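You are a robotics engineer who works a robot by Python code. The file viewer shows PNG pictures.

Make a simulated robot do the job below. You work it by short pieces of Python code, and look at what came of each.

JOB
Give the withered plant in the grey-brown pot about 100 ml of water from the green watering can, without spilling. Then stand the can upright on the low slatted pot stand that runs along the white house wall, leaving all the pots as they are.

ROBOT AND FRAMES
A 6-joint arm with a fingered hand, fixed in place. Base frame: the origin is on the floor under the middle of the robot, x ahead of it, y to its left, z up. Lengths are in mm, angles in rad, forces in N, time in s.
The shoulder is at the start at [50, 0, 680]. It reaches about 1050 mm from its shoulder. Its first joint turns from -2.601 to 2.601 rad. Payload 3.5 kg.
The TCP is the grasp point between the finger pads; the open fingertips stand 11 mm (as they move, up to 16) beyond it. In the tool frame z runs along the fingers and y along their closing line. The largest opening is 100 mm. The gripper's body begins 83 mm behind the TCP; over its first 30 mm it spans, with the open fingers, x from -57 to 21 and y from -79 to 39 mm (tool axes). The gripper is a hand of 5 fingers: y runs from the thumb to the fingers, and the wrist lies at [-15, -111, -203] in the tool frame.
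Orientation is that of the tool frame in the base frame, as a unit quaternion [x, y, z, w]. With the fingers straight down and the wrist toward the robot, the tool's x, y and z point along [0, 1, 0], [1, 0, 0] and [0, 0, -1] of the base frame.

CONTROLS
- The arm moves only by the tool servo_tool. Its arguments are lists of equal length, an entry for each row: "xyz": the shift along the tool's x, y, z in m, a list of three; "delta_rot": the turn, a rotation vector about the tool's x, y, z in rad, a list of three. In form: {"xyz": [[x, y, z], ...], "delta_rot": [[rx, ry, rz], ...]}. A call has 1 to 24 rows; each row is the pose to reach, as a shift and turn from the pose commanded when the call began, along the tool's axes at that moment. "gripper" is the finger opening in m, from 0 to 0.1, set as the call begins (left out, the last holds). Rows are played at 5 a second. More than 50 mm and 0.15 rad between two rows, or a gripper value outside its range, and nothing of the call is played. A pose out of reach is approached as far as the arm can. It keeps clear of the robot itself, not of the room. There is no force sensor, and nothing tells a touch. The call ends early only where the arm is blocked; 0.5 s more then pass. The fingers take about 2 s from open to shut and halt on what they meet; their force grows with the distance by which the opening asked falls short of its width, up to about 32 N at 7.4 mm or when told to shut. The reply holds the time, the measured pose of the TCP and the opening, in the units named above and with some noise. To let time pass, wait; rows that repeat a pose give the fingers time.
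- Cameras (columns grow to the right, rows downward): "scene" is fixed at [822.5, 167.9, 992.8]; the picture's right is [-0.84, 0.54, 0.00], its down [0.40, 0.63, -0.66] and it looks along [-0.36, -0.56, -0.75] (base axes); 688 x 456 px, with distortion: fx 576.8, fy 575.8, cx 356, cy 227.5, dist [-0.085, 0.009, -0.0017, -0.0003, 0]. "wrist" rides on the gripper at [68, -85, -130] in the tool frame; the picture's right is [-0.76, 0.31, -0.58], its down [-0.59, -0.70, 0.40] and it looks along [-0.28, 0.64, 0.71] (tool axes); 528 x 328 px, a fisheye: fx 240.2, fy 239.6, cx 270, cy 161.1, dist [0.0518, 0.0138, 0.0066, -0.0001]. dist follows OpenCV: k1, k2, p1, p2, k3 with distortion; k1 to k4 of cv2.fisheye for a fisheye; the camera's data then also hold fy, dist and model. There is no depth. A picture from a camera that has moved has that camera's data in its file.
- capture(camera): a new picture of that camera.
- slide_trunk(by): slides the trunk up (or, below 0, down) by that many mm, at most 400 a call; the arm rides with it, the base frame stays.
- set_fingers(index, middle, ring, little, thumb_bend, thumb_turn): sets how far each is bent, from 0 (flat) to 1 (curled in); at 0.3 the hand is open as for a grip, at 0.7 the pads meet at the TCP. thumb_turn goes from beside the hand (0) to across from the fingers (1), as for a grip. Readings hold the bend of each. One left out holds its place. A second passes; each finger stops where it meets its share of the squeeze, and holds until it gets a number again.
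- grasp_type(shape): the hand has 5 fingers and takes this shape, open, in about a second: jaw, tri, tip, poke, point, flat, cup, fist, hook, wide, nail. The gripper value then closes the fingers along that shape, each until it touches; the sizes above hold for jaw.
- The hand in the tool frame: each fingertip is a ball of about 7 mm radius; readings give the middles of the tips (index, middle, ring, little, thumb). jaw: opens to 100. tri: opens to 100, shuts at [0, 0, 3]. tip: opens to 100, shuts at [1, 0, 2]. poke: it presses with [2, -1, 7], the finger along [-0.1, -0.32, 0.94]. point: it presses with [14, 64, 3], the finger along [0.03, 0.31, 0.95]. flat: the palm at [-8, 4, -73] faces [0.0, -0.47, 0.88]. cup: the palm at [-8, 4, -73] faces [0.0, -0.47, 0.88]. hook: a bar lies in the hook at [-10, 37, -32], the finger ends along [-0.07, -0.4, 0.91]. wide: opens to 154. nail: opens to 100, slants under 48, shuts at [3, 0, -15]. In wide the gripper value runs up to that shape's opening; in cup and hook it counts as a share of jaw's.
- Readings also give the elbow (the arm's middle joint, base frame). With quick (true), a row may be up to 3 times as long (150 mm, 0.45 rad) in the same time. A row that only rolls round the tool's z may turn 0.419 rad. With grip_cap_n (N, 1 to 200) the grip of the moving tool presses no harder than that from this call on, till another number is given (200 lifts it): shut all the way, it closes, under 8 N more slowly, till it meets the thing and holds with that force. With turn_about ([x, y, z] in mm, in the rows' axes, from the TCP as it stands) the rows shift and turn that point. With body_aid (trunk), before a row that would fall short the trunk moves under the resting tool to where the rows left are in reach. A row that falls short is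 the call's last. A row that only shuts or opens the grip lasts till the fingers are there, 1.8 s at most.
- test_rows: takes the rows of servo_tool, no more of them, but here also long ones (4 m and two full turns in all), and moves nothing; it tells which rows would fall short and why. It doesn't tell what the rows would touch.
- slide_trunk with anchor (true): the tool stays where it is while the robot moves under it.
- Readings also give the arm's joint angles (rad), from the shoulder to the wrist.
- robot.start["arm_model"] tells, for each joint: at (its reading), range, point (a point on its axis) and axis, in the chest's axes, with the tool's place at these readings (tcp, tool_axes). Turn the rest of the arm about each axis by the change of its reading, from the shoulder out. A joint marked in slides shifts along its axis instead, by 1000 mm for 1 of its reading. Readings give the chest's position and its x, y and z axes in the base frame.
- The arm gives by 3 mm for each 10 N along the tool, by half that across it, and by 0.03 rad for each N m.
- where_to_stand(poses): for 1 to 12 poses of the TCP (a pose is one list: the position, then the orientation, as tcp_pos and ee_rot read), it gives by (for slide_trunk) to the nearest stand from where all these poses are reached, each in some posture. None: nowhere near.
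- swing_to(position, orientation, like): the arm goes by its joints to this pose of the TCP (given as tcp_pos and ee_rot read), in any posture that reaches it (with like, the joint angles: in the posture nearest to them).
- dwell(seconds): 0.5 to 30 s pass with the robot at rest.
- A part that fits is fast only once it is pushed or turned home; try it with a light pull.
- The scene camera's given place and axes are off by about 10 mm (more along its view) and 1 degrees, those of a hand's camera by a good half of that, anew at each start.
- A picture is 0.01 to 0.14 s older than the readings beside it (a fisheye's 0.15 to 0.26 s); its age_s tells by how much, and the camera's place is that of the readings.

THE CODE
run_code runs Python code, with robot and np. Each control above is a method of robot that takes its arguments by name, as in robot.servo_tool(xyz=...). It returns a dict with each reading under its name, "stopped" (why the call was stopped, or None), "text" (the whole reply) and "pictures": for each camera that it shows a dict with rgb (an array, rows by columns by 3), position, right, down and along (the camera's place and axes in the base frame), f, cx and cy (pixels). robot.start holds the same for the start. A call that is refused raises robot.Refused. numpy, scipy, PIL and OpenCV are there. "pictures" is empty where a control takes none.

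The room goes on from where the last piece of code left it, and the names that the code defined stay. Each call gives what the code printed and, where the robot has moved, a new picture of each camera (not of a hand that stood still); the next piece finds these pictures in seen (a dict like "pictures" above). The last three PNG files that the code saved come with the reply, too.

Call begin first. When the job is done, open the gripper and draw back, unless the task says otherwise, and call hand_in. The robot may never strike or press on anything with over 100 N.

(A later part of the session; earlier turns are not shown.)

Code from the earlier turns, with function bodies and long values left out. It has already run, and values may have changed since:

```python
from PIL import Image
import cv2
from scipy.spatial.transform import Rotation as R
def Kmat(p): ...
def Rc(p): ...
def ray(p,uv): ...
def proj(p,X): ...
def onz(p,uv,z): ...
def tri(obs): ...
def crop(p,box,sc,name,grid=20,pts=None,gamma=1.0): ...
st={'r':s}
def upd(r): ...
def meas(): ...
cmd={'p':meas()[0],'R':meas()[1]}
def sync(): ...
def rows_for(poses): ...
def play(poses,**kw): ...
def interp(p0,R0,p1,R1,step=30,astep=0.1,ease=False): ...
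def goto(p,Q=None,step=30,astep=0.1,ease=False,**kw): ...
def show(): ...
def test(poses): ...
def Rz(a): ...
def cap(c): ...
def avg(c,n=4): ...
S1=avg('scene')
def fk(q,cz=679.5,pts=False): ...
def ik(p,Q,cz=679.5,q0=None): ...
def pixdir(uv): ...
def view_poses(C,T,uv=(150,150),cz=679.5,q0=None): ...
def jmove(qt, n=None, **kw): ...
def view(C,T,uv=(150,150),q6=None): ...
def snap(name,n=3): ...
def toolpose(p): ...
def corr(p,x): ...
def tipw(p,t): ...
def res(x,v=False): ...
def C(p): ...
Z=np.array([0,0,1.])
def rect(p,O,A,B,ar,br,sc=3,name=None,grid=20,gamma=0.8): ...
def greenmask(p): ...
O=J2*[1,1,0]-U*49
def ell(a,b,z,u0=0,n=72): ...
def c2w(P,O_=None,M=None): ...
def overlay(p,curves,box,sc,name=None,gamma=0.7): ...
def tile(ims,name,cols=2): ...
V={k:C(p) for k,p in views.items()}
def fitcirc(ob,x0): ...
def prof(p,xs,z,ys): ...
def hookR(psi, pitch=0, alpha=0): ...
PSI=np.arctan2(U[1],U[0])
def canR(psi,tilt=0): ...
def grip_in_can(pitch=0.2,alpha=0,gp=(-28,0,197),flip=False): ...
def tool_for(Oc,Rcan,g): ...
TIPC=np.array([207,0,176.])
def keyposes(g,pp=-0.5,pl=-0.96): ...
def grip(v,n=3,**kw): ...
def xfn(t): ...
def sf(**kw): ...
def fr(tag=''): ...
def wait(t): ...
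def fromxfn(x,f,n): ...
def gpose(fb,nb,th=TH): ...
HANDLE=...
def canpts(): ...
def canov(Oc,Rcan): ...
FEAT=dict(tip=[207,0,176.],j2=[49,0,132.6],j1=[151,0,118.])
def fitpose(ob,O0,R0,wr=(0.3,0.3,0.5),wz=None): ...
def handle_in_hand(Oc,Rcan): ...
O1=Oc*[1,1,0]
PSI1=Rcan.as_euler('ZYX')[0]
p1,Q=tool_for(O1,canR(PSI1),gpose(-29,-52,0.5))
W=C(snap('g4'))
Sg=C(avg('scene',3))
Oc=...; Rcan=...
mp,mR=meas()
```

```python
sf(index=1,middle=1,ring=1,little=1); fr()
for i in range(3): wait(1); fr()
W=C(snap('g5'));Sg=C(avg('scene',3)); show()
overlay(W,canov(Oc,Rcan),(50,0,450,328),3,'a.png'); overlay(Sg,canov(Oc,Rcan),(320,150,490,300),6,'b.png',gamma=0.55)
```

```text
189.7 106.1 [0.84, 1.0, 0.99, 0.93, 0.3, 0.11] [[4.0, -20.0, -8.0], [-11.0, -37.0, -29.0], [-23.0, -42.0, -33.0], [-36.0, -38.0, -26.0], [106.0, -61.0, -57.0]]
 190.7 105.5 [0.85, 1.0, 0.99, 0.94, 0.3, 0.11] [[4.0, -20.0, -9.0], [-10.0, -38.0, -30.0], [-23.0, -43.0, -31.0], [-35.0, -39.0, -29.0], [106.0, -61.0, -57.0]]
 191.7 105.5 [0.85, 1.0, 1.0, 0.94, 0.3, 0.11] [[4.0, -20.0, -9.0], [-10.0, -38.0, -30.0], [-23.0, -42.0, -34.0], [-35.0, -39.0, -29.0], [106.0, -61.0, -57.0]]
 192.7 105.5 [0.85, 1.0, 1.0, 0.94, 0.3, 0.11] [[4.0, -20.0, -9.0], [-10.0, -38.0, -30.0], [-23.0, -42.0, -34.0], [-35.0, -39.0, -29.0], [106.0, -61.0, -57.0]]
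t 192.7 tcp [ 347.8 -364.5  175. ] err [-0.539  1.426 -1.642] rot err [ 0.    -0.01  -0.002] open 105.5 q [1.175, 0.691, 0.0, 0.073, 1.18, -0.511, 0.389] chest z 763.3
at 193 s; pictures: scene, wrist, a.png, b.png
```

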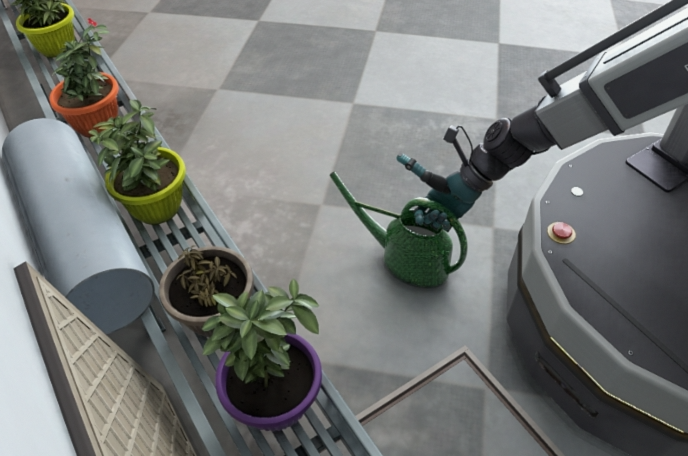

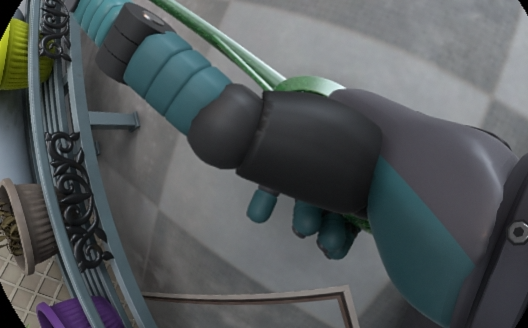

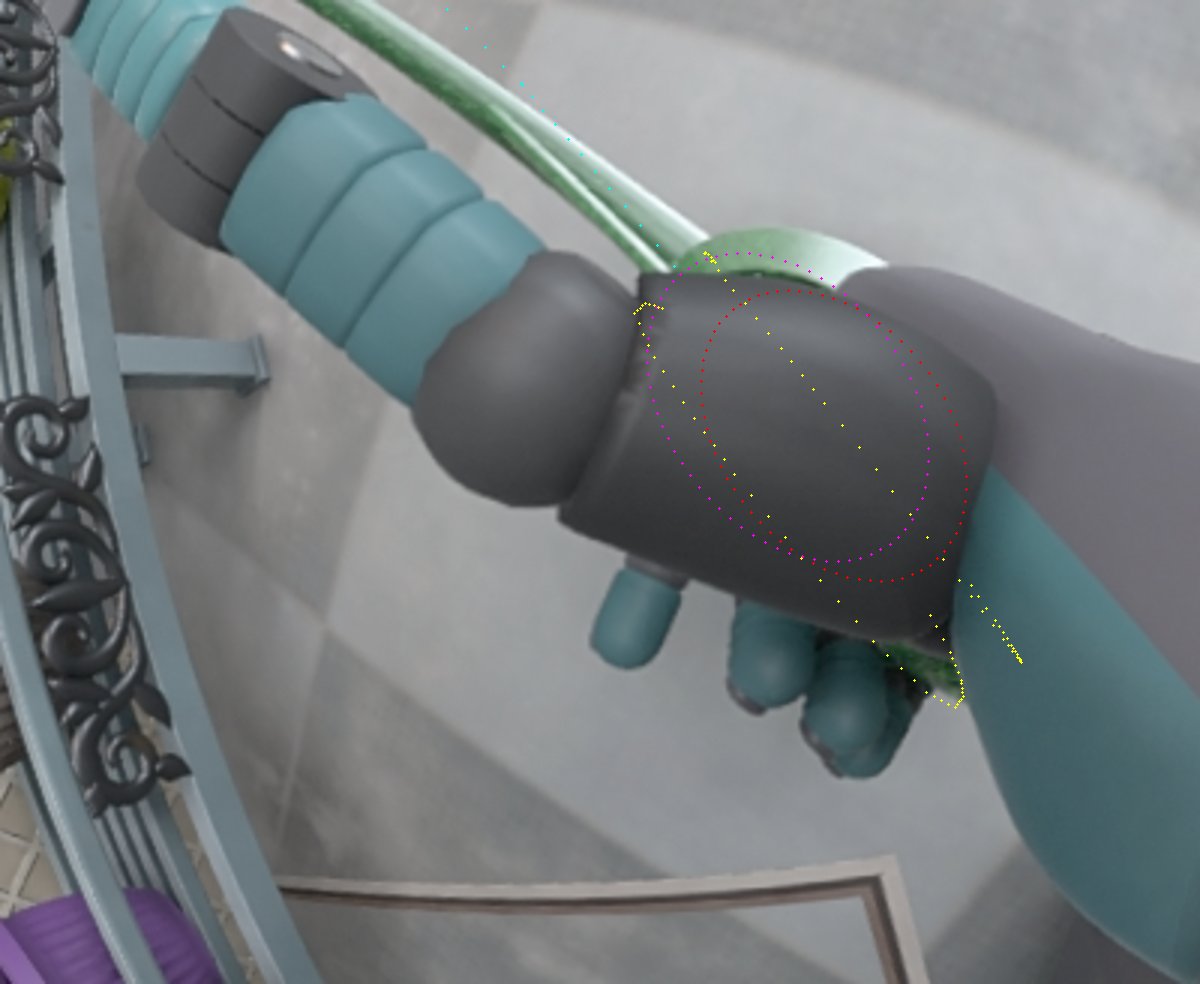

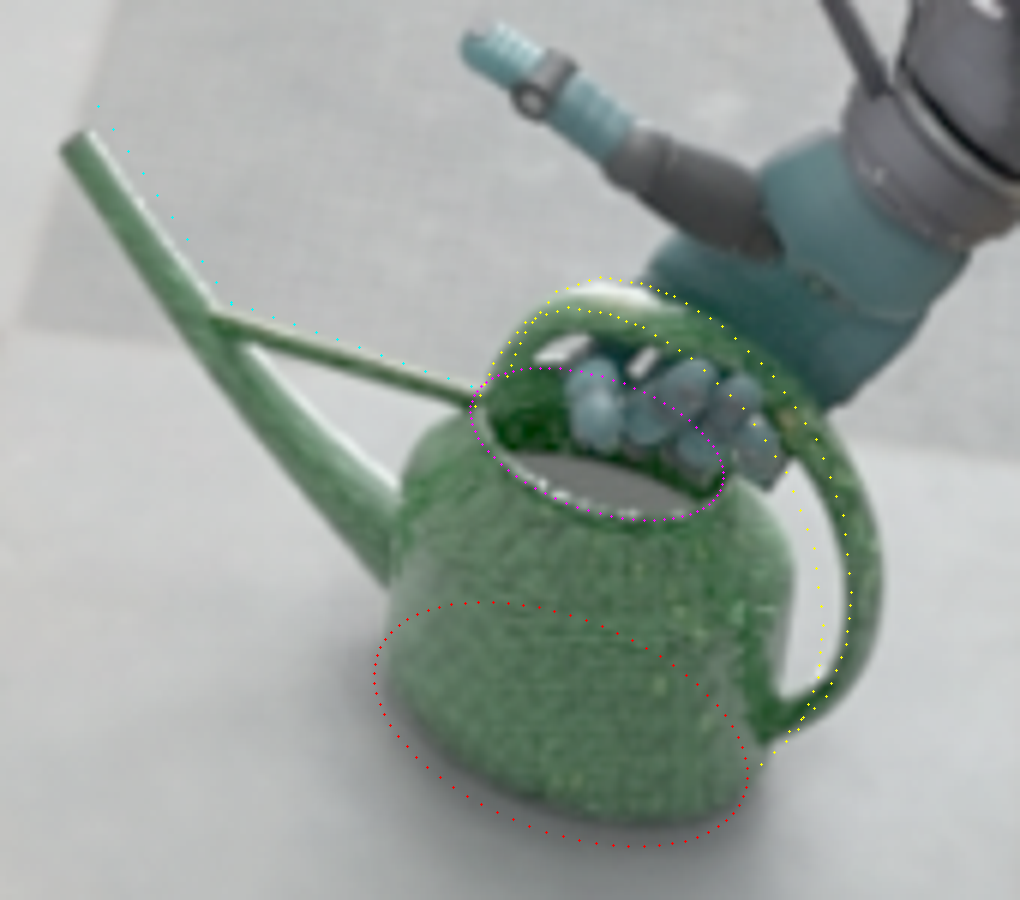

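```python
from scipy.interpolate import splprep,splev
from scipy.optimize import minimize
def tube(c,ra,rb,n=10):
    # c: (N,2) u,z ; ra in-plane radius, rb lateral radius -> rings
    c=np.array(c,float); t=np.gradient(c,axis=0); t/=np.linalg.norm(t,axis=1)[:,None]; a=np.linspace(0,2*np.pi,n,endpoint=False)
    ra=np.broadcast_to(ra,len(c)); rb=np.broadcast_to(rb,len(c))
    return np.array([np.c_[c[i,0]-t[i,1]*ra[i]*np.cos(a),rb[i]*np.sin(a),c[i,1]+t[i,0]*ra[i]*np.cos(a)] for i in range(len(c))])
tck,_=splprep(HANDLE.T,s=4); Hc=np.array(splev(np.linspace(0,1,24),tck)).T
PARTS=dict(handle=tube(Hc,5.3,9.5),spout=tube([(66,35),(106,63),(136,92),(156,116),(181,146),(206.5,175.5)],[18.5,13.5,10,8.3,7,6.2],[18.5,13.5,10,8.3,7,6.2]),strut=tube([(47,131),(150,117)],4,2),
  body=np.array([ell(70,48.5,0,n=32),ell(72,50,4,n=32),ell(69,48,92,n=32),ell(63,44,106,n=32),ell(45,31,130,n=32),ell(45,31,135.5,n=32)]))
ALLP=np.concatenate([v.reshape(-1,3) for v in PARTS.values()])
def render(p,Oc,Rcan,box,ss=4):
    uv=(proj(p,Oc+Rcan.apply(ALLP))-box[:2]+.5)*ss-.5; m=np.zeros(((box[3]-box[1])*ss,(box[2]-box[0])*ss),np.uint8); k=0
    for v in PARTS.values():
        n,mm=v.shape[:2]; q=(uv[k:k+n*mm].reshape(n,mm,2)*16).round().astype(np.int32); k+=n*mm
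        for i in range(n-1): cv2.fillConvexPoly(m,cv2.convexHull(q[i:i+2].reshape(-1,2)),255,8,4)
    return cv2.GaussianBlur(cv2.resize(m,None,fx=1/ss,fy=1/ss,interpolation=cv2.INTER_AREA).astype(np.float32)/255,(0,0),0.8)
def softgreen(rgb):
    r=rgb.astype(np.float32); g=(r[...,1]-np.maximum(r[...,0],r[...,2]))/(r[...,1]+15)
    return g
def silfit(p,Oc,Rcan,bg=None,extra=None,name=None,ignore=None,prior=0.0):
    uv=proj(p,Oc+Rcan.apply(ALLP)); box=np.r_[np.maximum(uv.min(0)-18,0),np.minimum(uv.max(0)+18,p['rgb'].shape[1::-1])].astype(int)
    rgb=p['rgb'][box[1]:box[3],box[0]:box[2]]; g=softgreen(rgb); lum=rgb.mean(2)
    T=np.clip((g-0.01)/0.13,0,1)
    bad=((lum<75)&(g<0.1))|((rgb[...,2].astype(int)-rgb[...,0]>14)&(g<0.12))
    w=1-cv2.dilate(bad.astype(np.uint8),np.ones((3,3),np.uint8)).astype(np.float32)
    if bg is not None: w*=1-cv2.dilate((softgreen(bg[box[1]:box[3],box[0]:box[2]])>0.05).astype(np.uint8),np.ones((3,3),np.uint8))
    piv=Oc+Rcan.apply([30,0,110])
    def pose(x):
        Rn=Rcan*R.from_rotvec(x[3:]/150); return piv+x[:3]-Rn.apply([30,0,110]),Rn
    def f(x,blur):
        On,Rn=pose(x); m=render(p,On,Rn,box); d=(m-T)*w
        ins=cv2.erode(m,np.ones((5,5),np.uint8))>0.98; d[ins&(d>0)]*=0.1
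        if blur: d=cv2.GaussianBlur(d,(0,0),blur)
        r=d.ravel()
        return np.r_[r,x*prior,extra(On,Rn) if extra else []]
    x=np.zeros(6)
    for blur,h in ((3,1.5),(2,1.5),(1,1),(1,1),(0,.7),(0,.7),(0,.7),(0,.7)):
        r0=f(x,blur); J=np.array([(f(x+h*e,blur)-f(x-h*e,blur))/(2*h) for e in np.eye(6)]).T
        x-=np.linalg.solve(J.T@J+0.01*np.eye(6),J.T@r0)
    On,Rn=pose(x)
    print('O',On.round(1),'ypr',Rn.as_euler('ZYX',degrees=True).round(2),'tip',(On+Rn.apply(TIPC)).round(1))
    if name:
        sc=5; im=cv2.resize((255*(rgb/255.)**0.7).astype(np.uint8),None,fx=sc,fy=sc,interpolation=cv2.INTER_CUBIC)
        m=cv2.resize(render(p,On,Rn,box),None,fx=sc,fy=sc,interpolation=cv2.INTER_CUBIC)>0.5
        cs,_=cv2.findContours(m.astype(np.uint8),cv2.RETR_LIST,cv2.CHAIN_APPROX_NONE); cv2.drawContours(im,cs,-1,(255,0,0),1); Image.fromarray(im).save(name)
    return On,Rn
print('ref',O,np.degrees(PSI)); silfit(V['S'],O+[3,3,0],canR(PSI+0.05,0.03),name='a.png')
def wex(W,ob): return lambda On,Rn: np.concatenate([(proj(W,On+Rn.apply(FEAT[k]))-uv)*0.7 for k,uv in ob])
Oc,Rcan=silfit(Sg,Oc,canR(-1.1),extra=wex(W,[('j2',(271,90)),('j1',(214,37))]),name='b.png'); print(handle_in_hand(Oc,Rcan).tolist())
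```

```text
ref [ 296.818 -407.924    0.   ] -77.1684173298973
O [ 293.9 -415.1   -3.2] ypr [-76.41  -0.71  -0.78] tip [ 344.3 -613.6  175.3]
O [ 299.4 -398.3   -3.1] ypr [-63.25   0.13  -0.54] tip [ 394.3 -582.8  172.4]
[[24.0, 62.0, -57.0], [30.0, 40.0, -57.0], [32.0, 15.0, -56.0], [26.0, -4.0, -56.0], [15.0, -16.0, -56.0], [5.0, -23.0, -56.0], [-12.0, -29.0, -57.0], [-34.0, -30.0, -57.0], [-58.0, -24.0, -58.0], [-83.0, -9.0, -58.0], [-104.0, 14.0, -59.0], [-117.0, 33.0, -60.0], [-128.0, 58.0, -60.0], [-131.0, 93.0, -60.0]]
at 193 s; pictures: a.png, b.png
```

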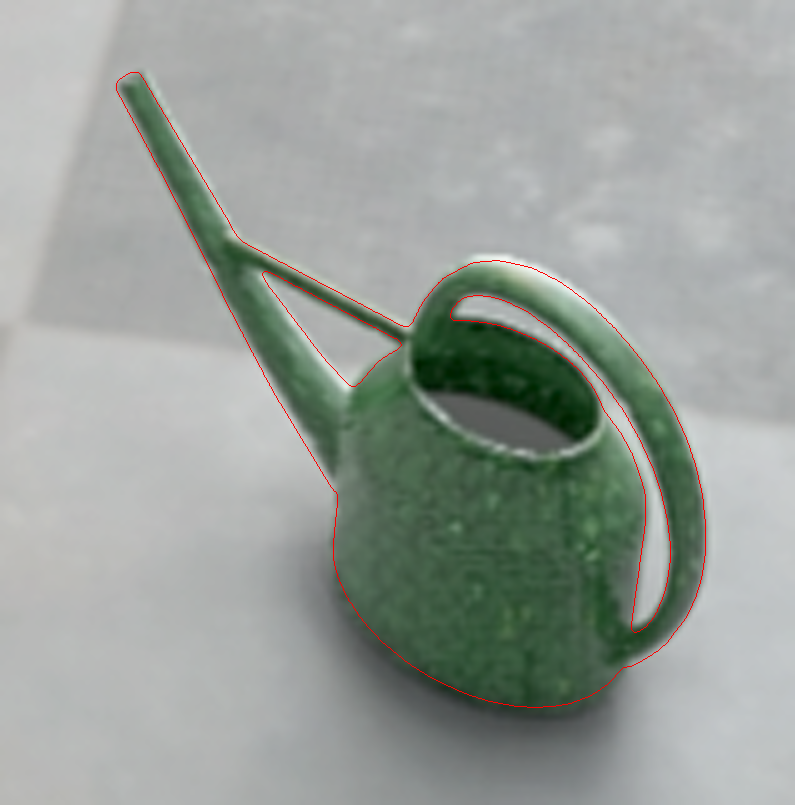

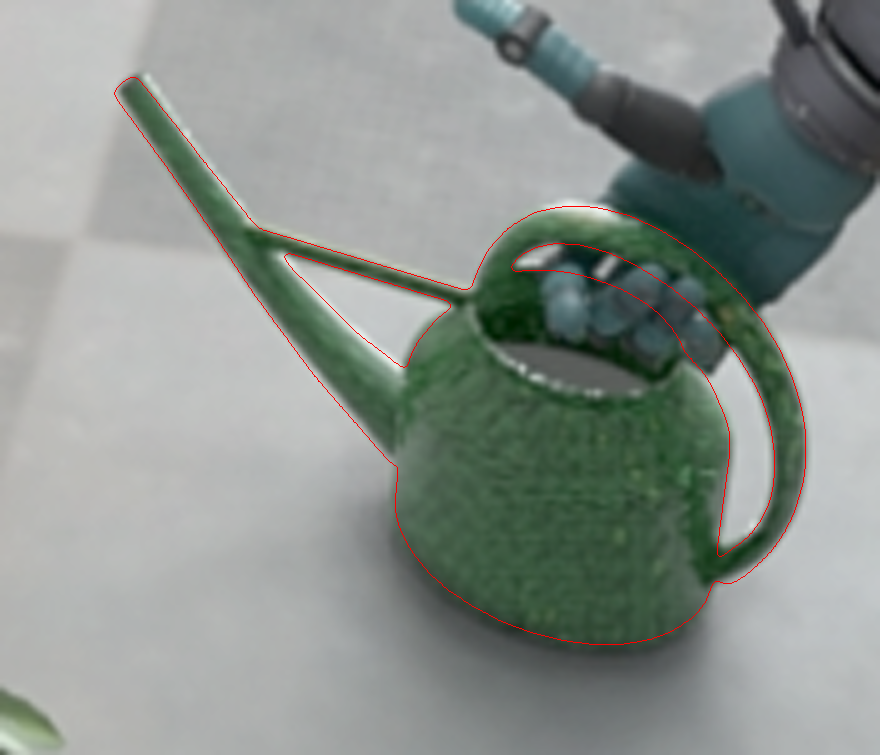

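```python
def rel():
    mp,mR=meas(); return mR.inv().apply(Oc-mp),mR.inv()*Rcan
def pred():
    mp,mR=meas(); return mp+mR.apply(REL[0]),mR*REL[1]
REL=rel(); REL0=REL
goto(cmd['p']+[0,0,25],step=3,ease=True); wait(1); fr()
def look(nm=None,extra=None,name='b.png'):
    global W,Sg,Oc,Rcan,REL
    W=C(avg('wrist',2));Sg=C(avg('scene',3))
    Op,Rp=pred(); print('pred',Op.round(1),Rp.as_euler('ZYX',degrees=True).round(2))
    mp,mR=meas(); hp=np.array([-40,0,195.])
    def ex(On,Rn): return np.r_[(On+Rn.apply(hp)-(Op+Rp.apply(hp)))*0.4]
    Oc,Rcan=silfit(Sg,Op,Rp,bg=BG,extra=ex,name=name); REL=rel()
BG=S1['rgb'].copy(); BG[140:295,330:470]=128
look(); print(handle_in_hand(Oc,Rcan)[3:10].tolist())
```

```text
t 196.3 tcp [ 348.2 -364.6  200.8] err [-0.139  1.326 -0.842] rot err [ 0.005 -0.016  0.   ] open 106.0 q [1.178, 0.721, 0.0, 0.056, 1.138, -0.532, 0.44] chest z 763.3
 197.3 106.0 [0.84, 1.0, 1.0, 0.94, 0.3, 0.11] [[4.0, -17.0, -9.0], [-10.0, -38.0, -30.0], [-23.0, -42.0, -34.0], [-36.0, -38.0, -29.0], [106.0, -61.0, -57.0]]
pred [ 301.  -397.2   22. ] [-63.19   0.33  -0.  ]
O [ 292.8 -399.5   19. ] ypr [-62.53   1.19  -2.68] tip [ 397.3 -582.5  190.5]
[[25.0, -1.0, -55.0], [15.0, -13.0, -55.0], [5.0, -19.0, -56.0], [-12.0, -26.0, -56.0], [-34.0, -27.0, -57.0], [-59.0, -21.0, -59.0], [-83.0, -7.0, -61.0]]
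at 198 s; pictures: scene, wrist, b.png
```

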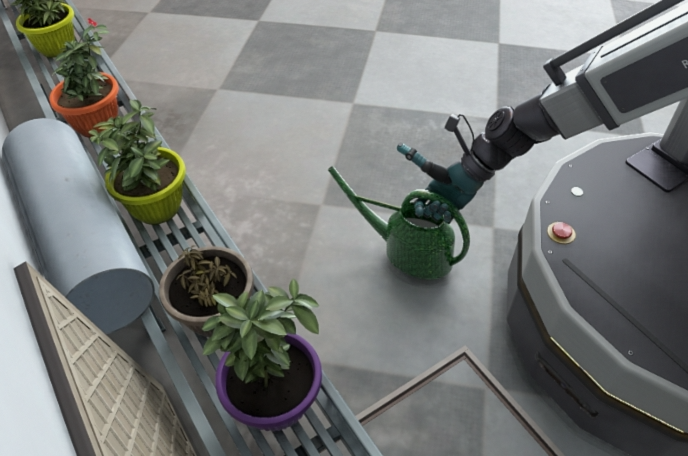

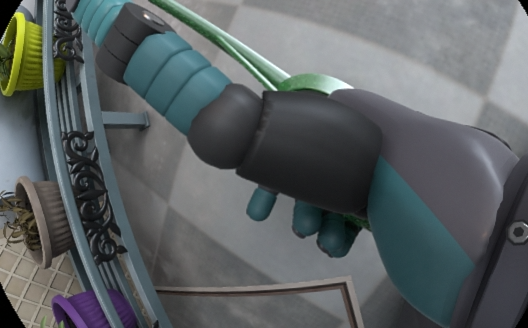

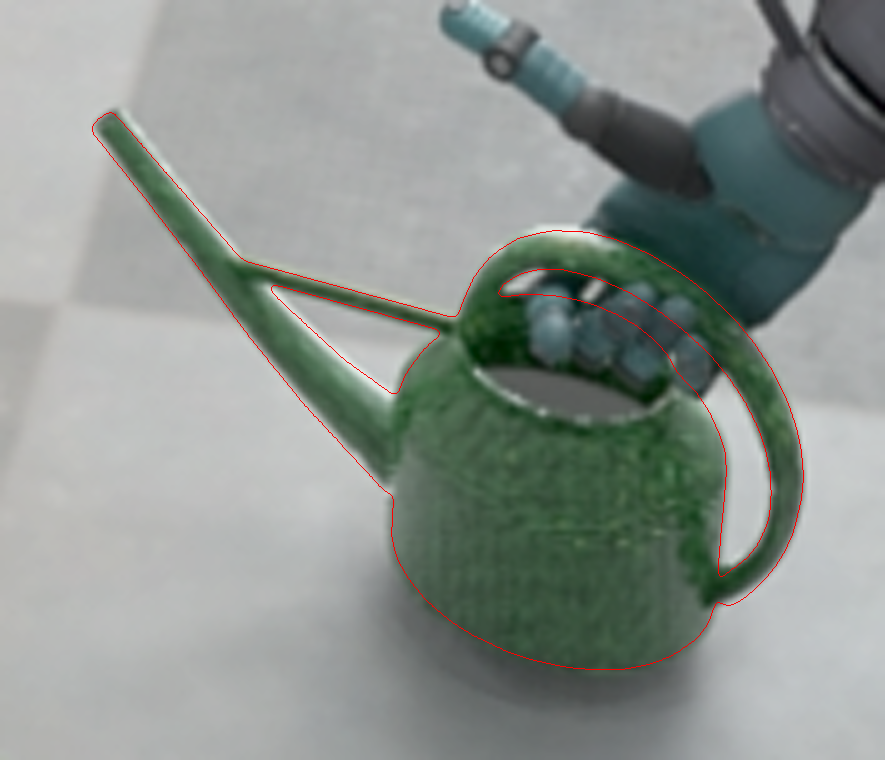

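```python
goto(cmd['p']+[0,0,30],step=5,ease=True)
sf(thumb_turn=0.95,thumb_bend=0.15); wait(3); fr()
look(name='a.png')
def can_to(Ot,Rt_,step=8,astep=0.02,ease=True,pivot=(-40,0,195.)):
    # move the held can (as last seen) to a pose; interpolate about a pivot in the can frame
    mp,mR=meas(); Op,Rp=pred(); pv=np.array(pivot,float)
    rp=Rp.inv().apply(cmd['p']-Op); rR=Rp.inv()*cmd['R']
    path=interp(Op+Rp.apply(pv),Rp,Ot+Rt_.apply(pv),Rt_,step,astep,ease)
    return [(a-B.apply(pv)+B.apply(rp),B*rR) for a,B in path]
def tilt_by(da,pivot=(-40,0,195.),astep=0.02,ease=True,shift=(0,0,0)):
    Op,Rp=pred(); pv=np.array(pivot,float); yaw=Rp.as_euler('ZYX')[0]; ax=Rz(yaw).apply([0,1,0])
    Rn=R.from_rotvec(ax*da)*Rp; On=Op+Rp.apply(pv)-Rn.apply(pv)+shift
    play(can_to(On,Rn,astep=astep,ease=ease,pivot=pv)); show()
tilt_by(np.radians(13)); wait(1); fr(); look()
```

```text
t 200.3 tcp [ 348.5 -365.   230.1] err [ 0.161  0.926 -1.542] rot err [ 0.007 -0.018  0.001] open 106.0 q [1.176, 0.759, 0.0, 0.033, 1.08, -0.548, 0.51] chest z 763.3
 204.6 40.3 [0.84, 1.0, 1.0, 0.95, 0.09, 0.96] [[4.0, -17.0, -9.0], [-10.0, -38.0, -30.0], [-23.0, -42.0, -34.0], [-36.0, -40.0, -30.0], [9.0, -56.0, 31.0]]
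pred [ 293.2 -399.9   48.4] [-62.53   1.19  -2.68]
O [ 295.  -399.7   48.2] ypr [-61.77   0.96  -2.25] tip [ 400.4 -581.4  220.6]
t 208.6 tcp [ 347.  -362.5  222.7] err [ 0.333  0.312 -2.008] rot err [ 0.001 -0.015 -0.001] open 39.0 q [1.168, 0.826, 0.0, 0.049, 0.733, -0.712, 0.916] chest z 763.3
 209.6 39.0 [0.85, 1.0, 1.0, 0.96, 0.2, 0.98] [[3.0, -20.0, -8.0], [-10.0, -38.0, -30.0], [-23.0, -42.0, -34.0], [-39.0, -39.0, -33.0], [9.0, -56.0, 31.0]]
pred [ 273.8 -362.6   44.5] [-61.36  13.74  -2.51]
O [ 281.6 -375.7   41.7] ypr [-59.52   9.44  -1.54] tip [ 403.9 -574.1  181.4]
at 210 s; pictures: scene, wrist, a.png, b.png
```

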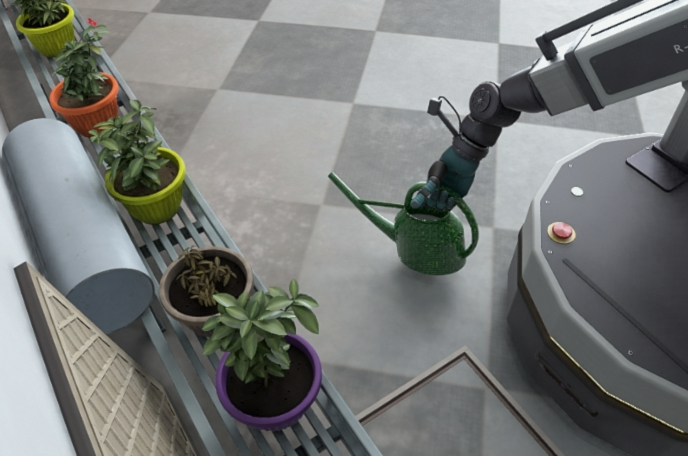

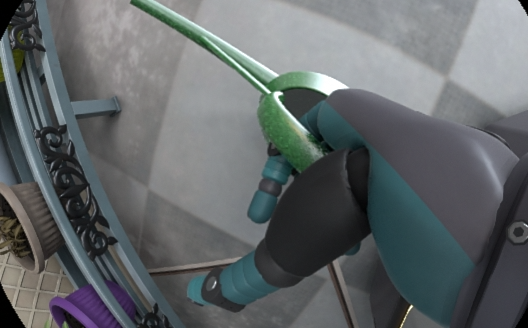

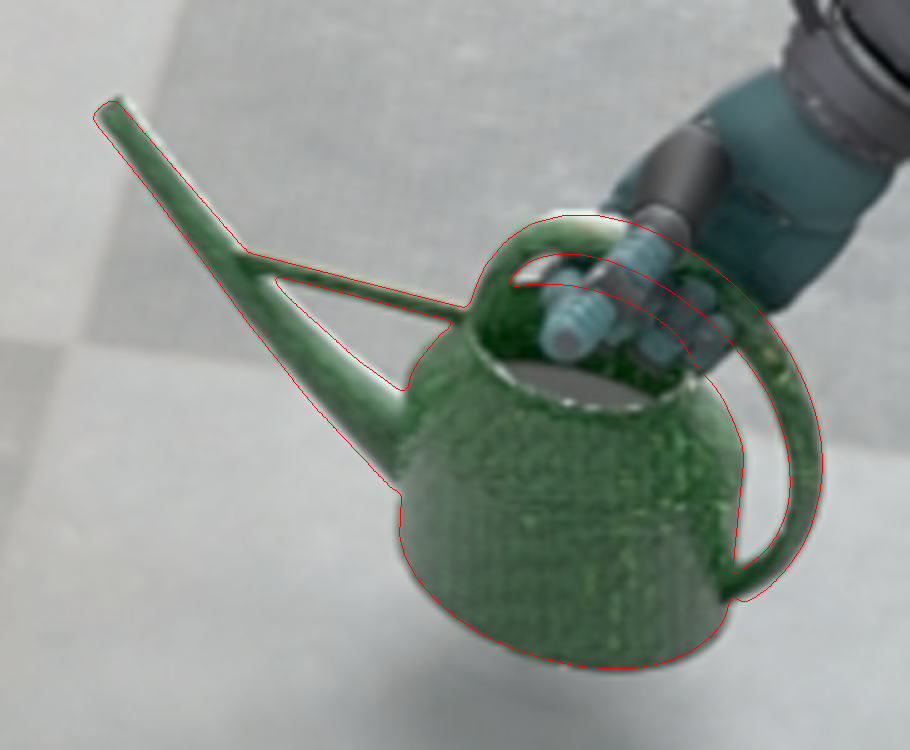

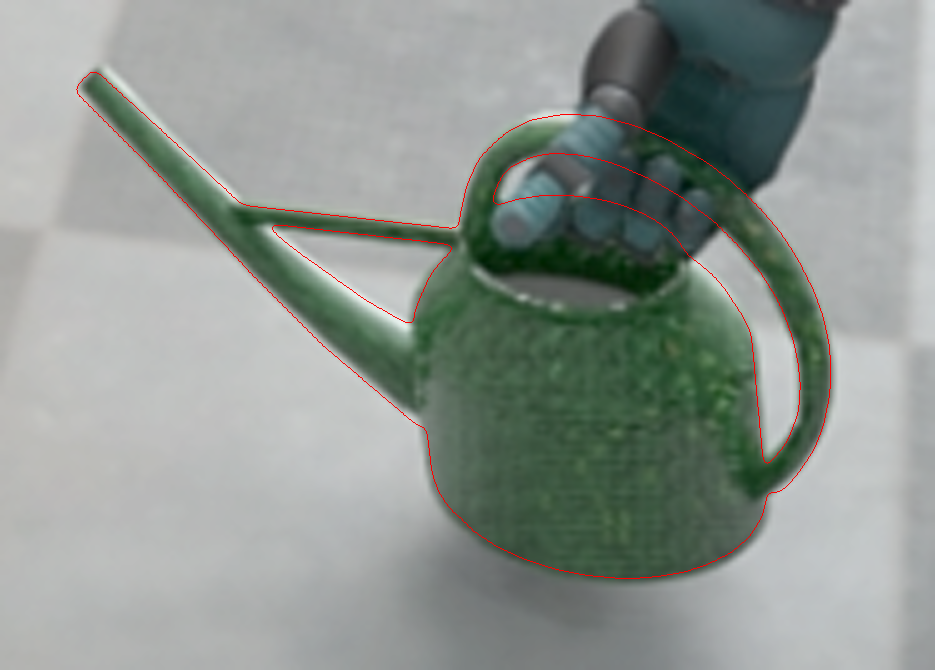

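```python
def handpitch():
    mp,mR=meas(); return (mR*REL0[1]).as_euler('ZYX',degrees=True).round(2)
print(handpitch())
wait(4); look(); 
tilt_by(np.radians(7),shift=(0,0,8)); wait(1); fr(); look(); print(handpitch())
wait(5); look(); fr(); print(handle_in_hand(Oc,Rcan)[3:10].tolist())
crop(W,(100,0,400,270),3.5,'a.png',gamma=0.7)
```

```text
[-62.81  13.09  -0.58]
pred [ 281.3 -375.9   41.8] [-59.57   9.38  -1.63]
O [ 281.  -373.9   42.2] ypr [-59.77  10.11  -1.59] tip [ 403.4 -574.2  179.1]
t 216.9 tcp [ 344.9 -359.5  229.4] err [-0.651  1.396  0.059] rot err [-0.001 -0.019 -0.004] open 39.0 q [1.162, 0.867, 0.0, 0.054, 0.616, -0.827, 1.075] chest z 763.3
 218.0 38.7 [0.85, 1.0, 1.0, 0.96, 0.16, 0.97] [[4.0, -20.0, -9.0], [-10.0, -38.0, -30.0], [-23.0, -42.0, -34.0], [-39.0, -38.0, -34.0], [9.0, -56.0, 31.0]]
pred [ 268.9 -351.9   52.5] [-60.01  16.88  -1.38]
O [ 273.4 -352.9   51.9] ypr [-60.16  16.51  -0.37] tip [ 398.  -567.8  161.8]
[-63.21  19.8   -0.84]
pred [ 273.4 -352.9   51.9] [-60.16  16.51  -0.37]
O [ 271.7 -351.    52.5] ypr [-60.41  17.46  -0.59] tip [ 396.9 -567.7  158.3]
 223.0 39.1 [0.85, 1.0, 1.0, 0.96, 0.1, 0.96] [[4.0, -18.0, -8.0], [-10.0, -38.0, -30.0], [-23.0, -42.0, -34.0], [-39.0, -38.0, -34.0], [9.0, -56.0, 31.0]]
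[[29.0, -0.0, -56.0], [18.0, -11.0, -56.0], [8.0, -18.0, -57.0], [-10.0, -23.0, -58.0], [-32.0, -23.0, -60.0], [-56.0, -16.0, -61.0], [-79.0, 0.0, -63.0]]
at 223 s; pictures: scene, wrist, b.png, a.png
```

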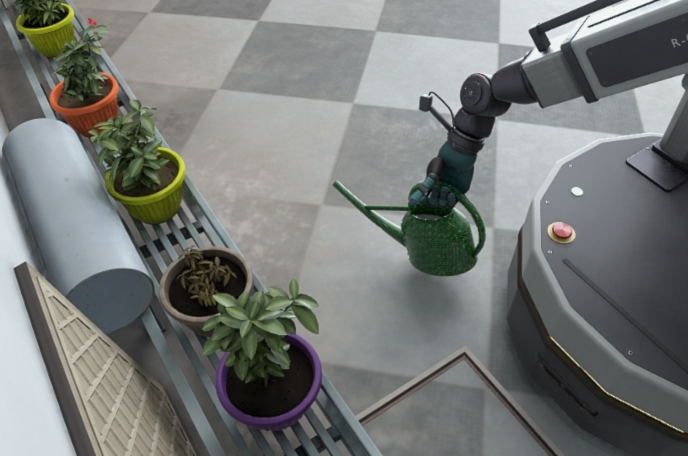

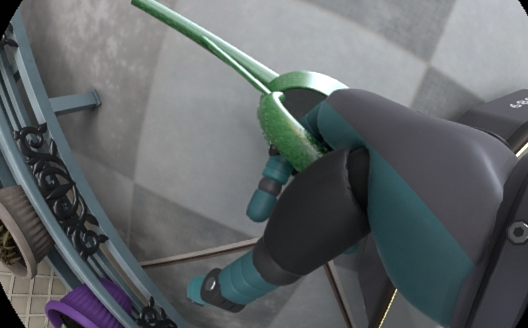

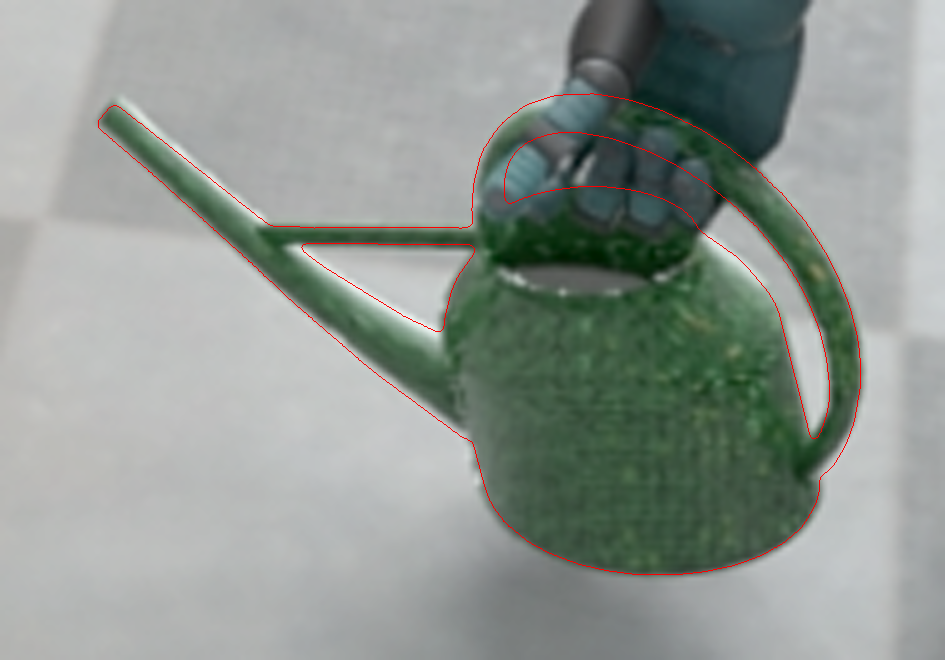

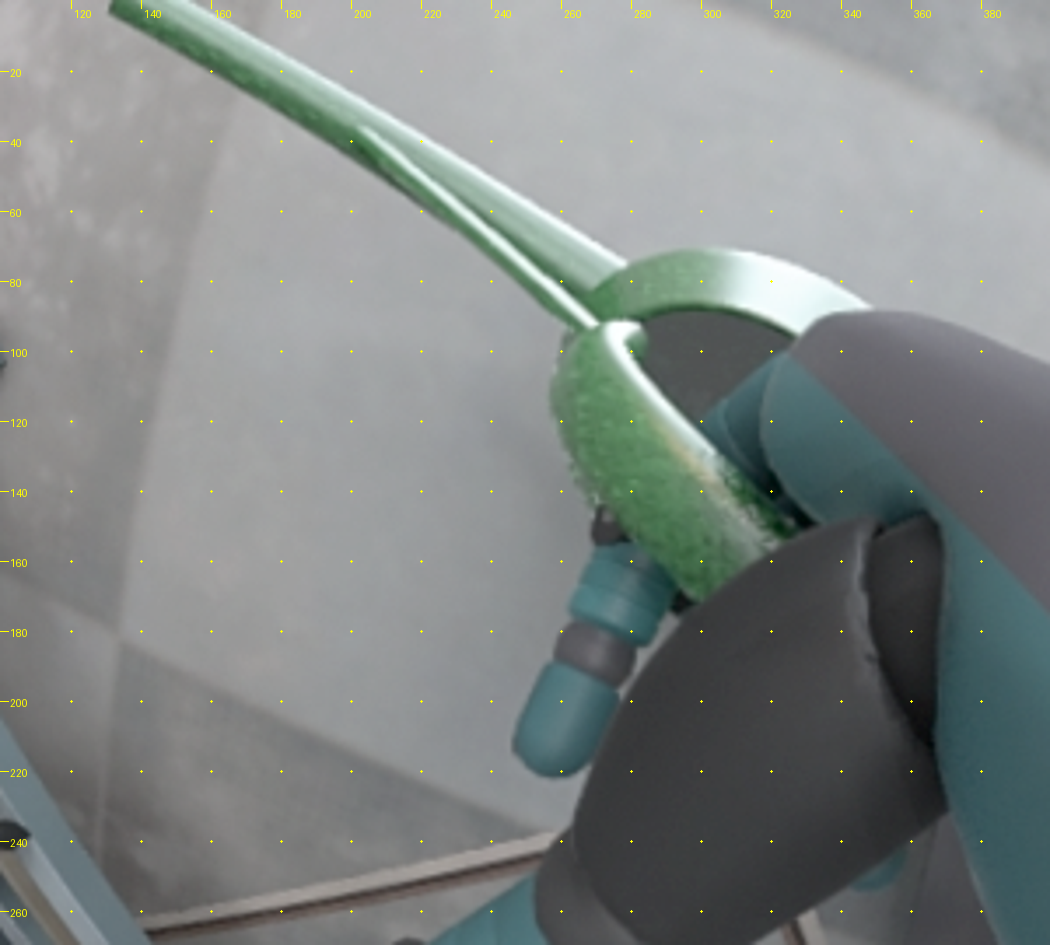

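```python
Wref=W
tilt_by(np.radians(-8),shift=(0,0,10))
upd(robot.slide_trunk(by=100)); sync(); show()
upd(robot.slide_trunk(by=100)); sync(); show(); wait(1); fr()
look()
crop(W,(100,0,400,270),3.5,'a.png',gamma=0.7)
```

```text
t 225.2 tcp [ 346.6 -361.9  241. ] err [-0.286  1.347 -1.985] rot err [ 0.007 -0.015 -0.   ] open 39.5 q [1.168, 0.848, 0.0, 0.035, 0.728, -0.721, 0.927] chest z 763.3
t 226.9 tcp [ 345.8 -361.9  340.4] err [0. 0. 0.] rot err [0. 0. 0.] open 40.1 q [1.166, 0.85, 0.0, 0.035, 0.726, -0.723, 0.929] chest z 859.8
t 228.6 tcp [ 347.5 -363.5  440.4] err [0. 0. 0.] rot err [0. 0. 0.] open 39.6 q [1.166, 0.845, 0.0, 0.037, 0.73, -0.719, 0.923] chest z 963.8
 229.7 39.5 [0.85, 1.0, 1.0, 0.96, 0.19, 0.98] [[4.0, -19.0, -8.0], [-10.0, -38.0, -30.0], [-23.0, -42.0, -34.0], [-39.0, -38.0, -34.0], [9.0, -56.0, 31.0]]
pred [ 285.7 -375.5  259.9] [-60.35   9.93  -0.64]
O [ 283.7 -372.8  260.2] ypr [-59.53  10.41  -0.37] tip [ 404.  -575.1  395.9]
at 230 s; pictures: scene, wrist, b.png, a.png
```

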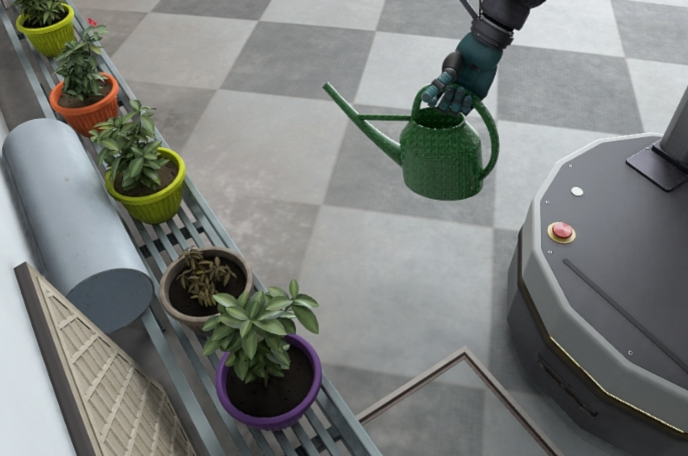

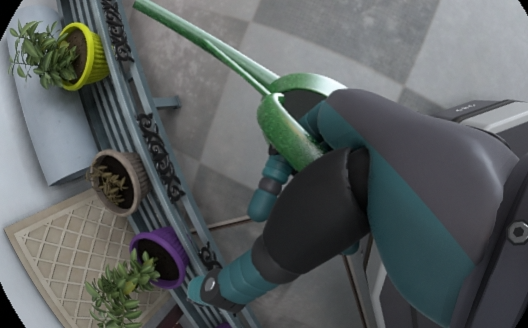

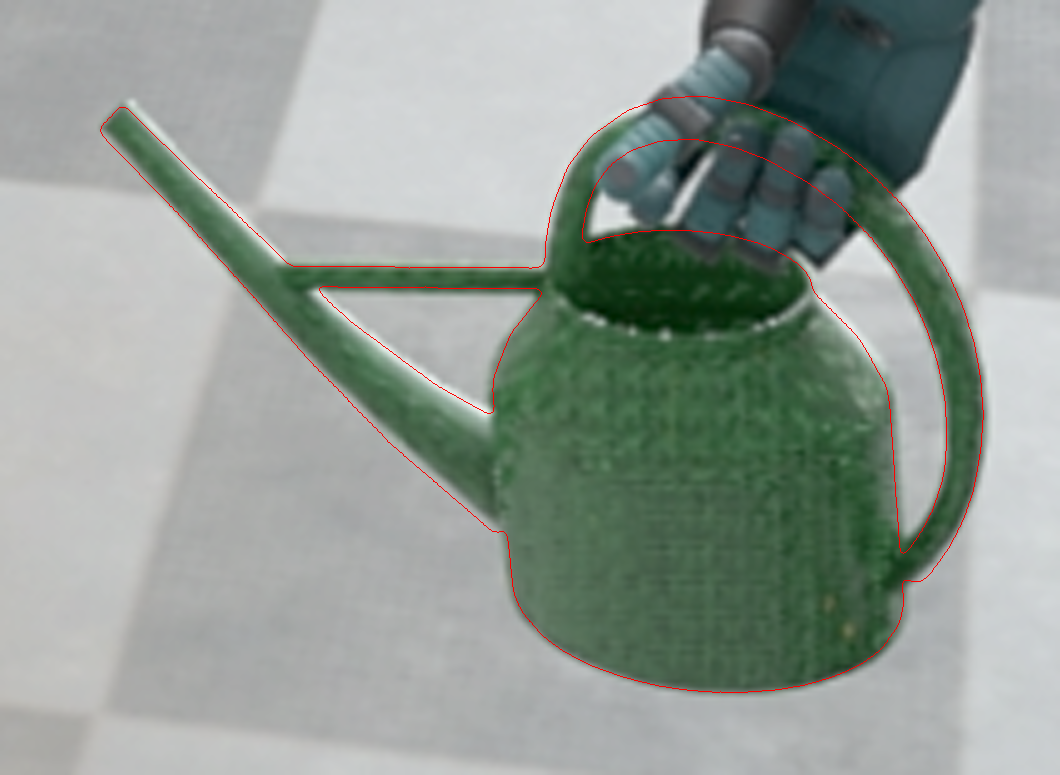

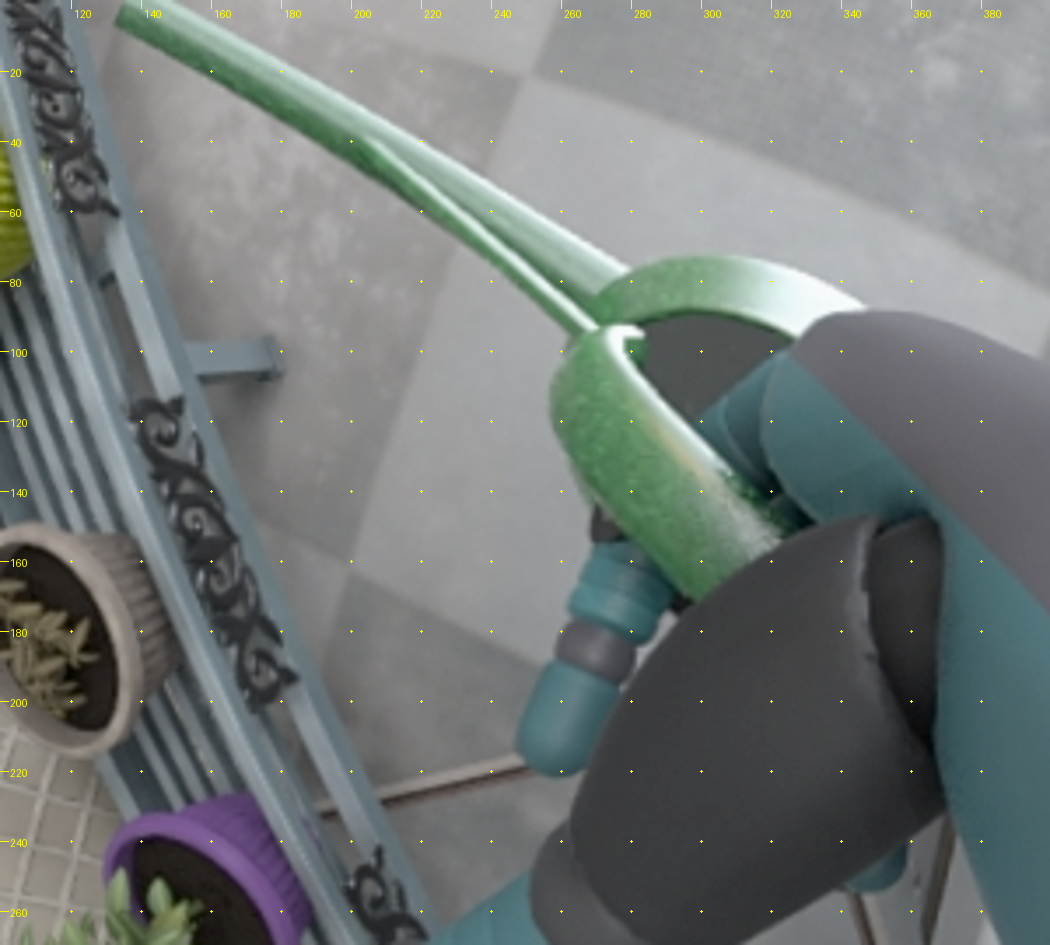

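```python
def chk(poses,cz=None):
    cz=st['r']['chest position'][2] if cz is None else cz; q=np.array(st['r']['joint angles']); out=[]
    for p,Q in poses[::max(1,len(poses)//6)]+[poses[-1]]:
        q,e=ik(p,Q,cz,q); out.append((q.round(2).tolist(),round(e,3)))
    for o_ in out: print('   ',o_)
    return max(o_[1] for o_ in out)
path=can_to(np.array([470,-160,170.]),canR(np.radians(-60),np.radians(10)),step=20,astep=0.04)
e=chk(path); print(len(path),e)
if e<0.01:
    play(path); show(); wait(1.5); look(); fr()
    MEASPOSE=(cmd['p'].copy(),cmd['R']); M0=C(avg('scene',10)); M0w=W; M0r=st['r']
    c=proj(M0,Oc+Rcan.apply([0,0,135])).astype(int); crop(M0,(c[0]-60,c[1]-50,c[0]+60,c[1]+50),8,'a.png',gamma=0.6,grid=10)
```

```text
([1.16, 0.84, 0.0, 0.04, 0.73, -0.72, 0.92], np.float64(0.0))
    ([1.1, 0.82, 0.0, 0.03, 0.76, -0.66, 0.95], np.float64(0.0))
    ([0.95, 0.77, 0.0, 0.04, 0.81, -0.55, 1.02], np.float64(0.0))
    ([0.74, 0.72, 0.0, 0.05, 0.85, -0.41, 1.15], np.float64(0.0))
    ([0.55, 0.7, 0.0, 0.07, 0.81, -0.3, 1.35], np.float64(0.0))
    ([0.43, 0.7, 0.0, 0.08, 0.72, -0.25, 1.54], np.float64(0.0))
    ([0.4, 0.7, 0.0, 0.09, 0.68, -0.23, 1.6], np.float64(0.0))
24 0.0
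t 234.9 tcp [ 532.1 -149.   349.3] err [-0.17   1.773 -1.415] rot err [-0.002  0.002  0.001] open 39.5 q [0.398, 0.696, 0.0, 0.087, 0.674, -0.236, 1.607] chest z 963.8
pred [ 469.4 -158.7  168.2] [-59.97   9.98  -0.16]
O [ 470.7 -155.7  169.9] ypr [-59.55  10.25  -0.58] tip [ 591.4 -357.4  306.2]
 236.4 39.2 [0.85, 1.0, 1.0, 0.96, 0.18, 0.98] [[3.0, -19.0, -8.0], [-10.0, -38.0, -30.0], [-23.0, -42.0, -34.0], [-39.0, -38.0, -34.0], [9.0, -56.0, 31.0]]
at 237 s; pictures: scene, wrist, b.png, a.png
```

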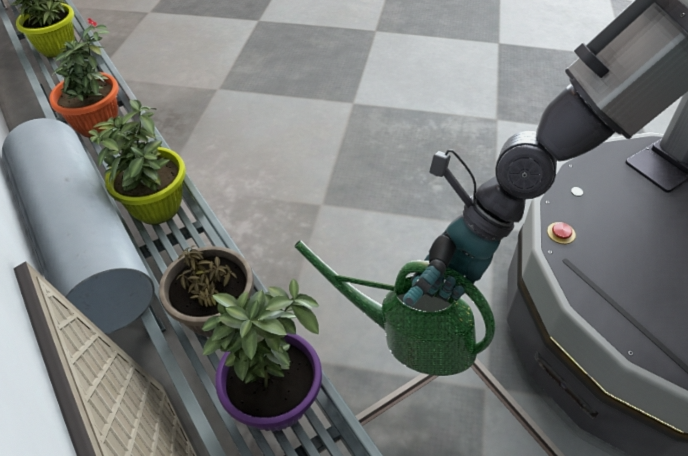

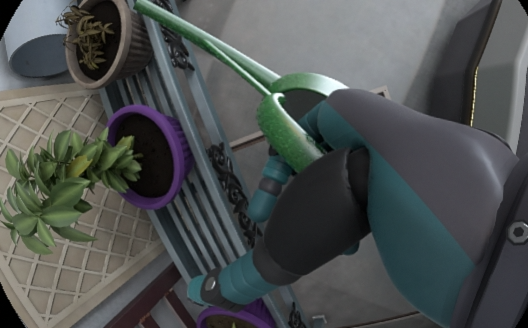

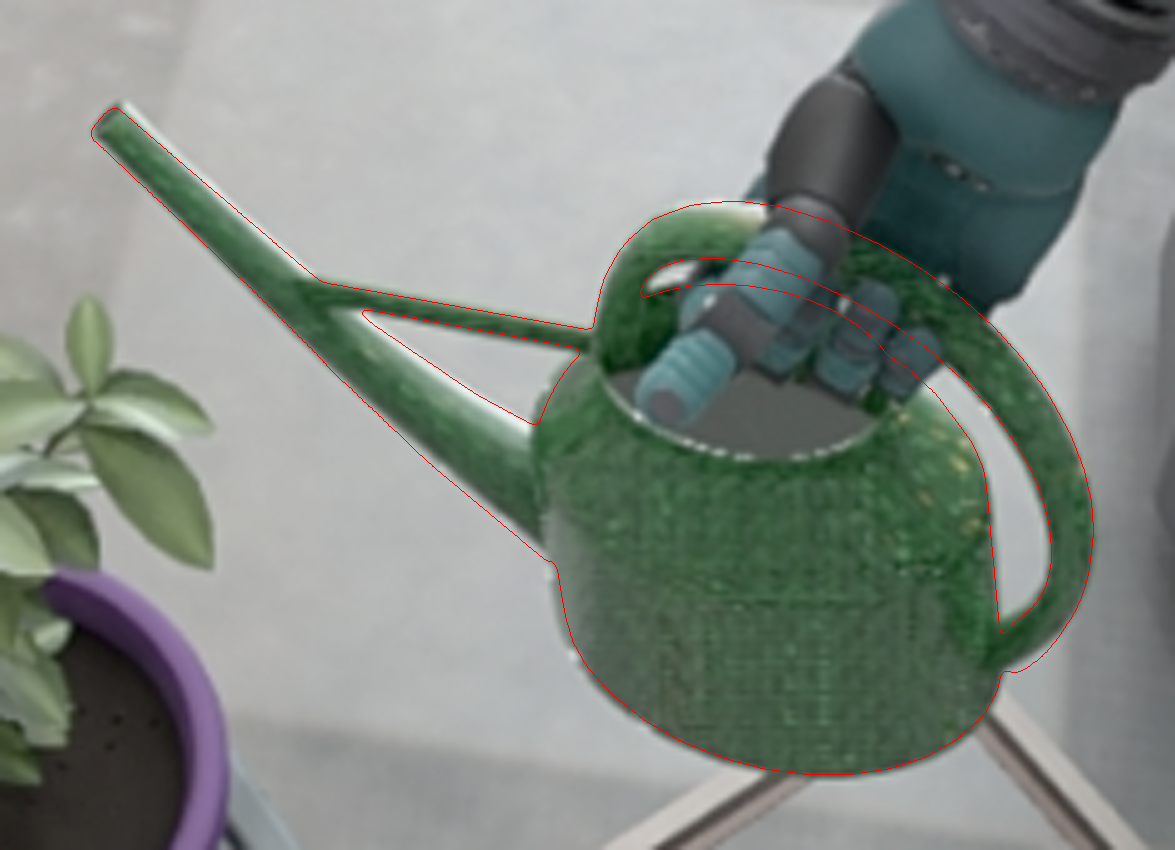

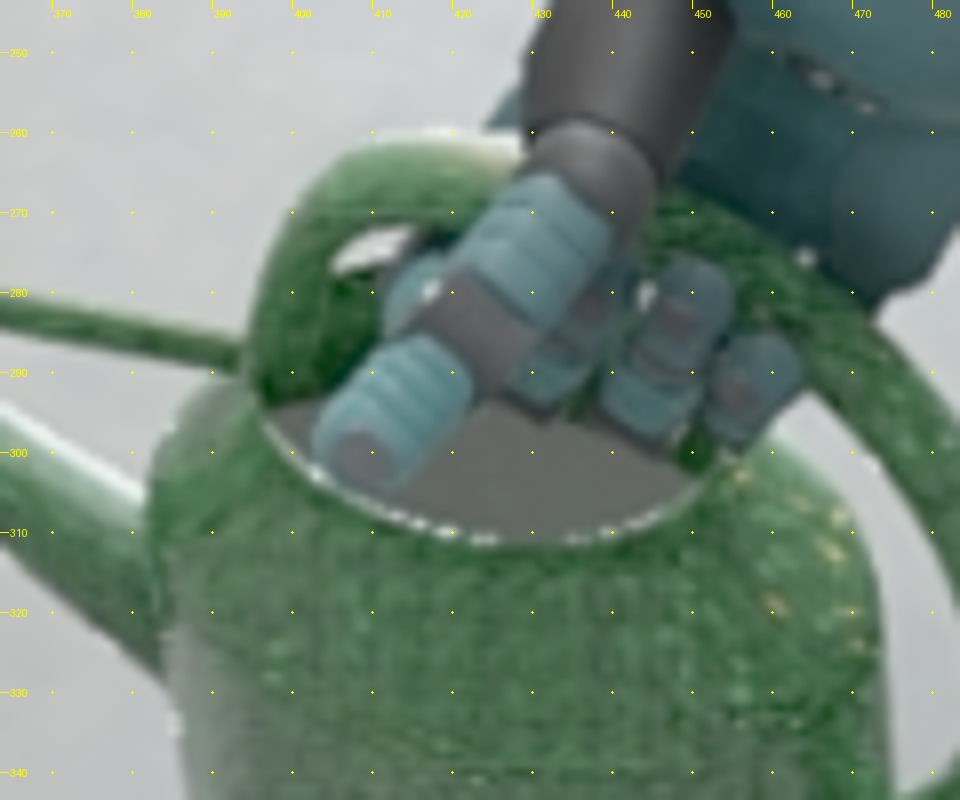

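```python
M0pose=(Oc.copy(),Rcan)
path=can_to(np.array([450,-235,190.]),canR(np.radians(-58),np.radians(10)),step=15,astep=0.04)
play(path); show(); wait(2); look(); fr()
MEASPOSE1=(cmd['p'].copy(),cmd['R']); M1=C(avg('scene',10)); M1w=W; M1r=st['r']; M1pose=(Oc.copy(),Rcan)
def waterline(Oc,Rcan,h,a0=70.,b0=48.):
    # horizontal surface through the can axis at height h (can frame), inner wall ellipse
    t=np.linspace(0,2*np.pi,120); n=Rcan.inv().apply(Z); z=np.full(120,float(h))
    for _ in range(5):
        sc=np.interp(z,[0,92,106,130,136],[1,0.957,0.872,0.615,0.615]); u=a0*sc*np.cos(t); v=b0*sc*np.sin(t); z=h-(n[0]*u+n[1]*v)/n[2]
    return Oc+Rcan.apply(np.c_[u,v,z])
c=proj(M1,Oc+Rcan.apply([0,0,135])).astype(int); BOX1=(c[0]-50,c[1]-40,c[0]+50,c[1]+40)
overlay(M1,[(waterline(Oc,Rcan,74),'cyan'),(waterline(Oc,Rcan,64),'yellow'),(Oc+Rcan.apply(ell(45,31,135)),'magenta')],BOX1,10,'a.png',gamma=0.6)
```

```text
t 238.9 tcp [ 508.4 -228.6  369.1] err [-1.04   0.214 -2.379] rot err [-0.002 -0.004 -0.001] open 39.3 q [0.627, 0.74, 0.0, 0.086, 0.829, -0.375, 1.251] chest z 963.8
pred [ 450.4 -236.4  188.8] [-58.05   9.77   0.3 ]
O [ 447.7 -237.9  188.2] ypr [-57.99  10.09  -0.26] tip [ 572.8 -436.4  325.2]
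 240.9 39.3 [0.85, 1.0, 1.0, 0.96, 0.16, 0.97] [[3.0, -19.0, -8.0], [-10.0, -38.0, -30.0], [-23.0, -42.0, -34.0], [-39.0, -38.0, -34.0], [9.0, -56.0, 31.0]]
at 241 s; pictures: scene, wrist, b.png, a.png
```

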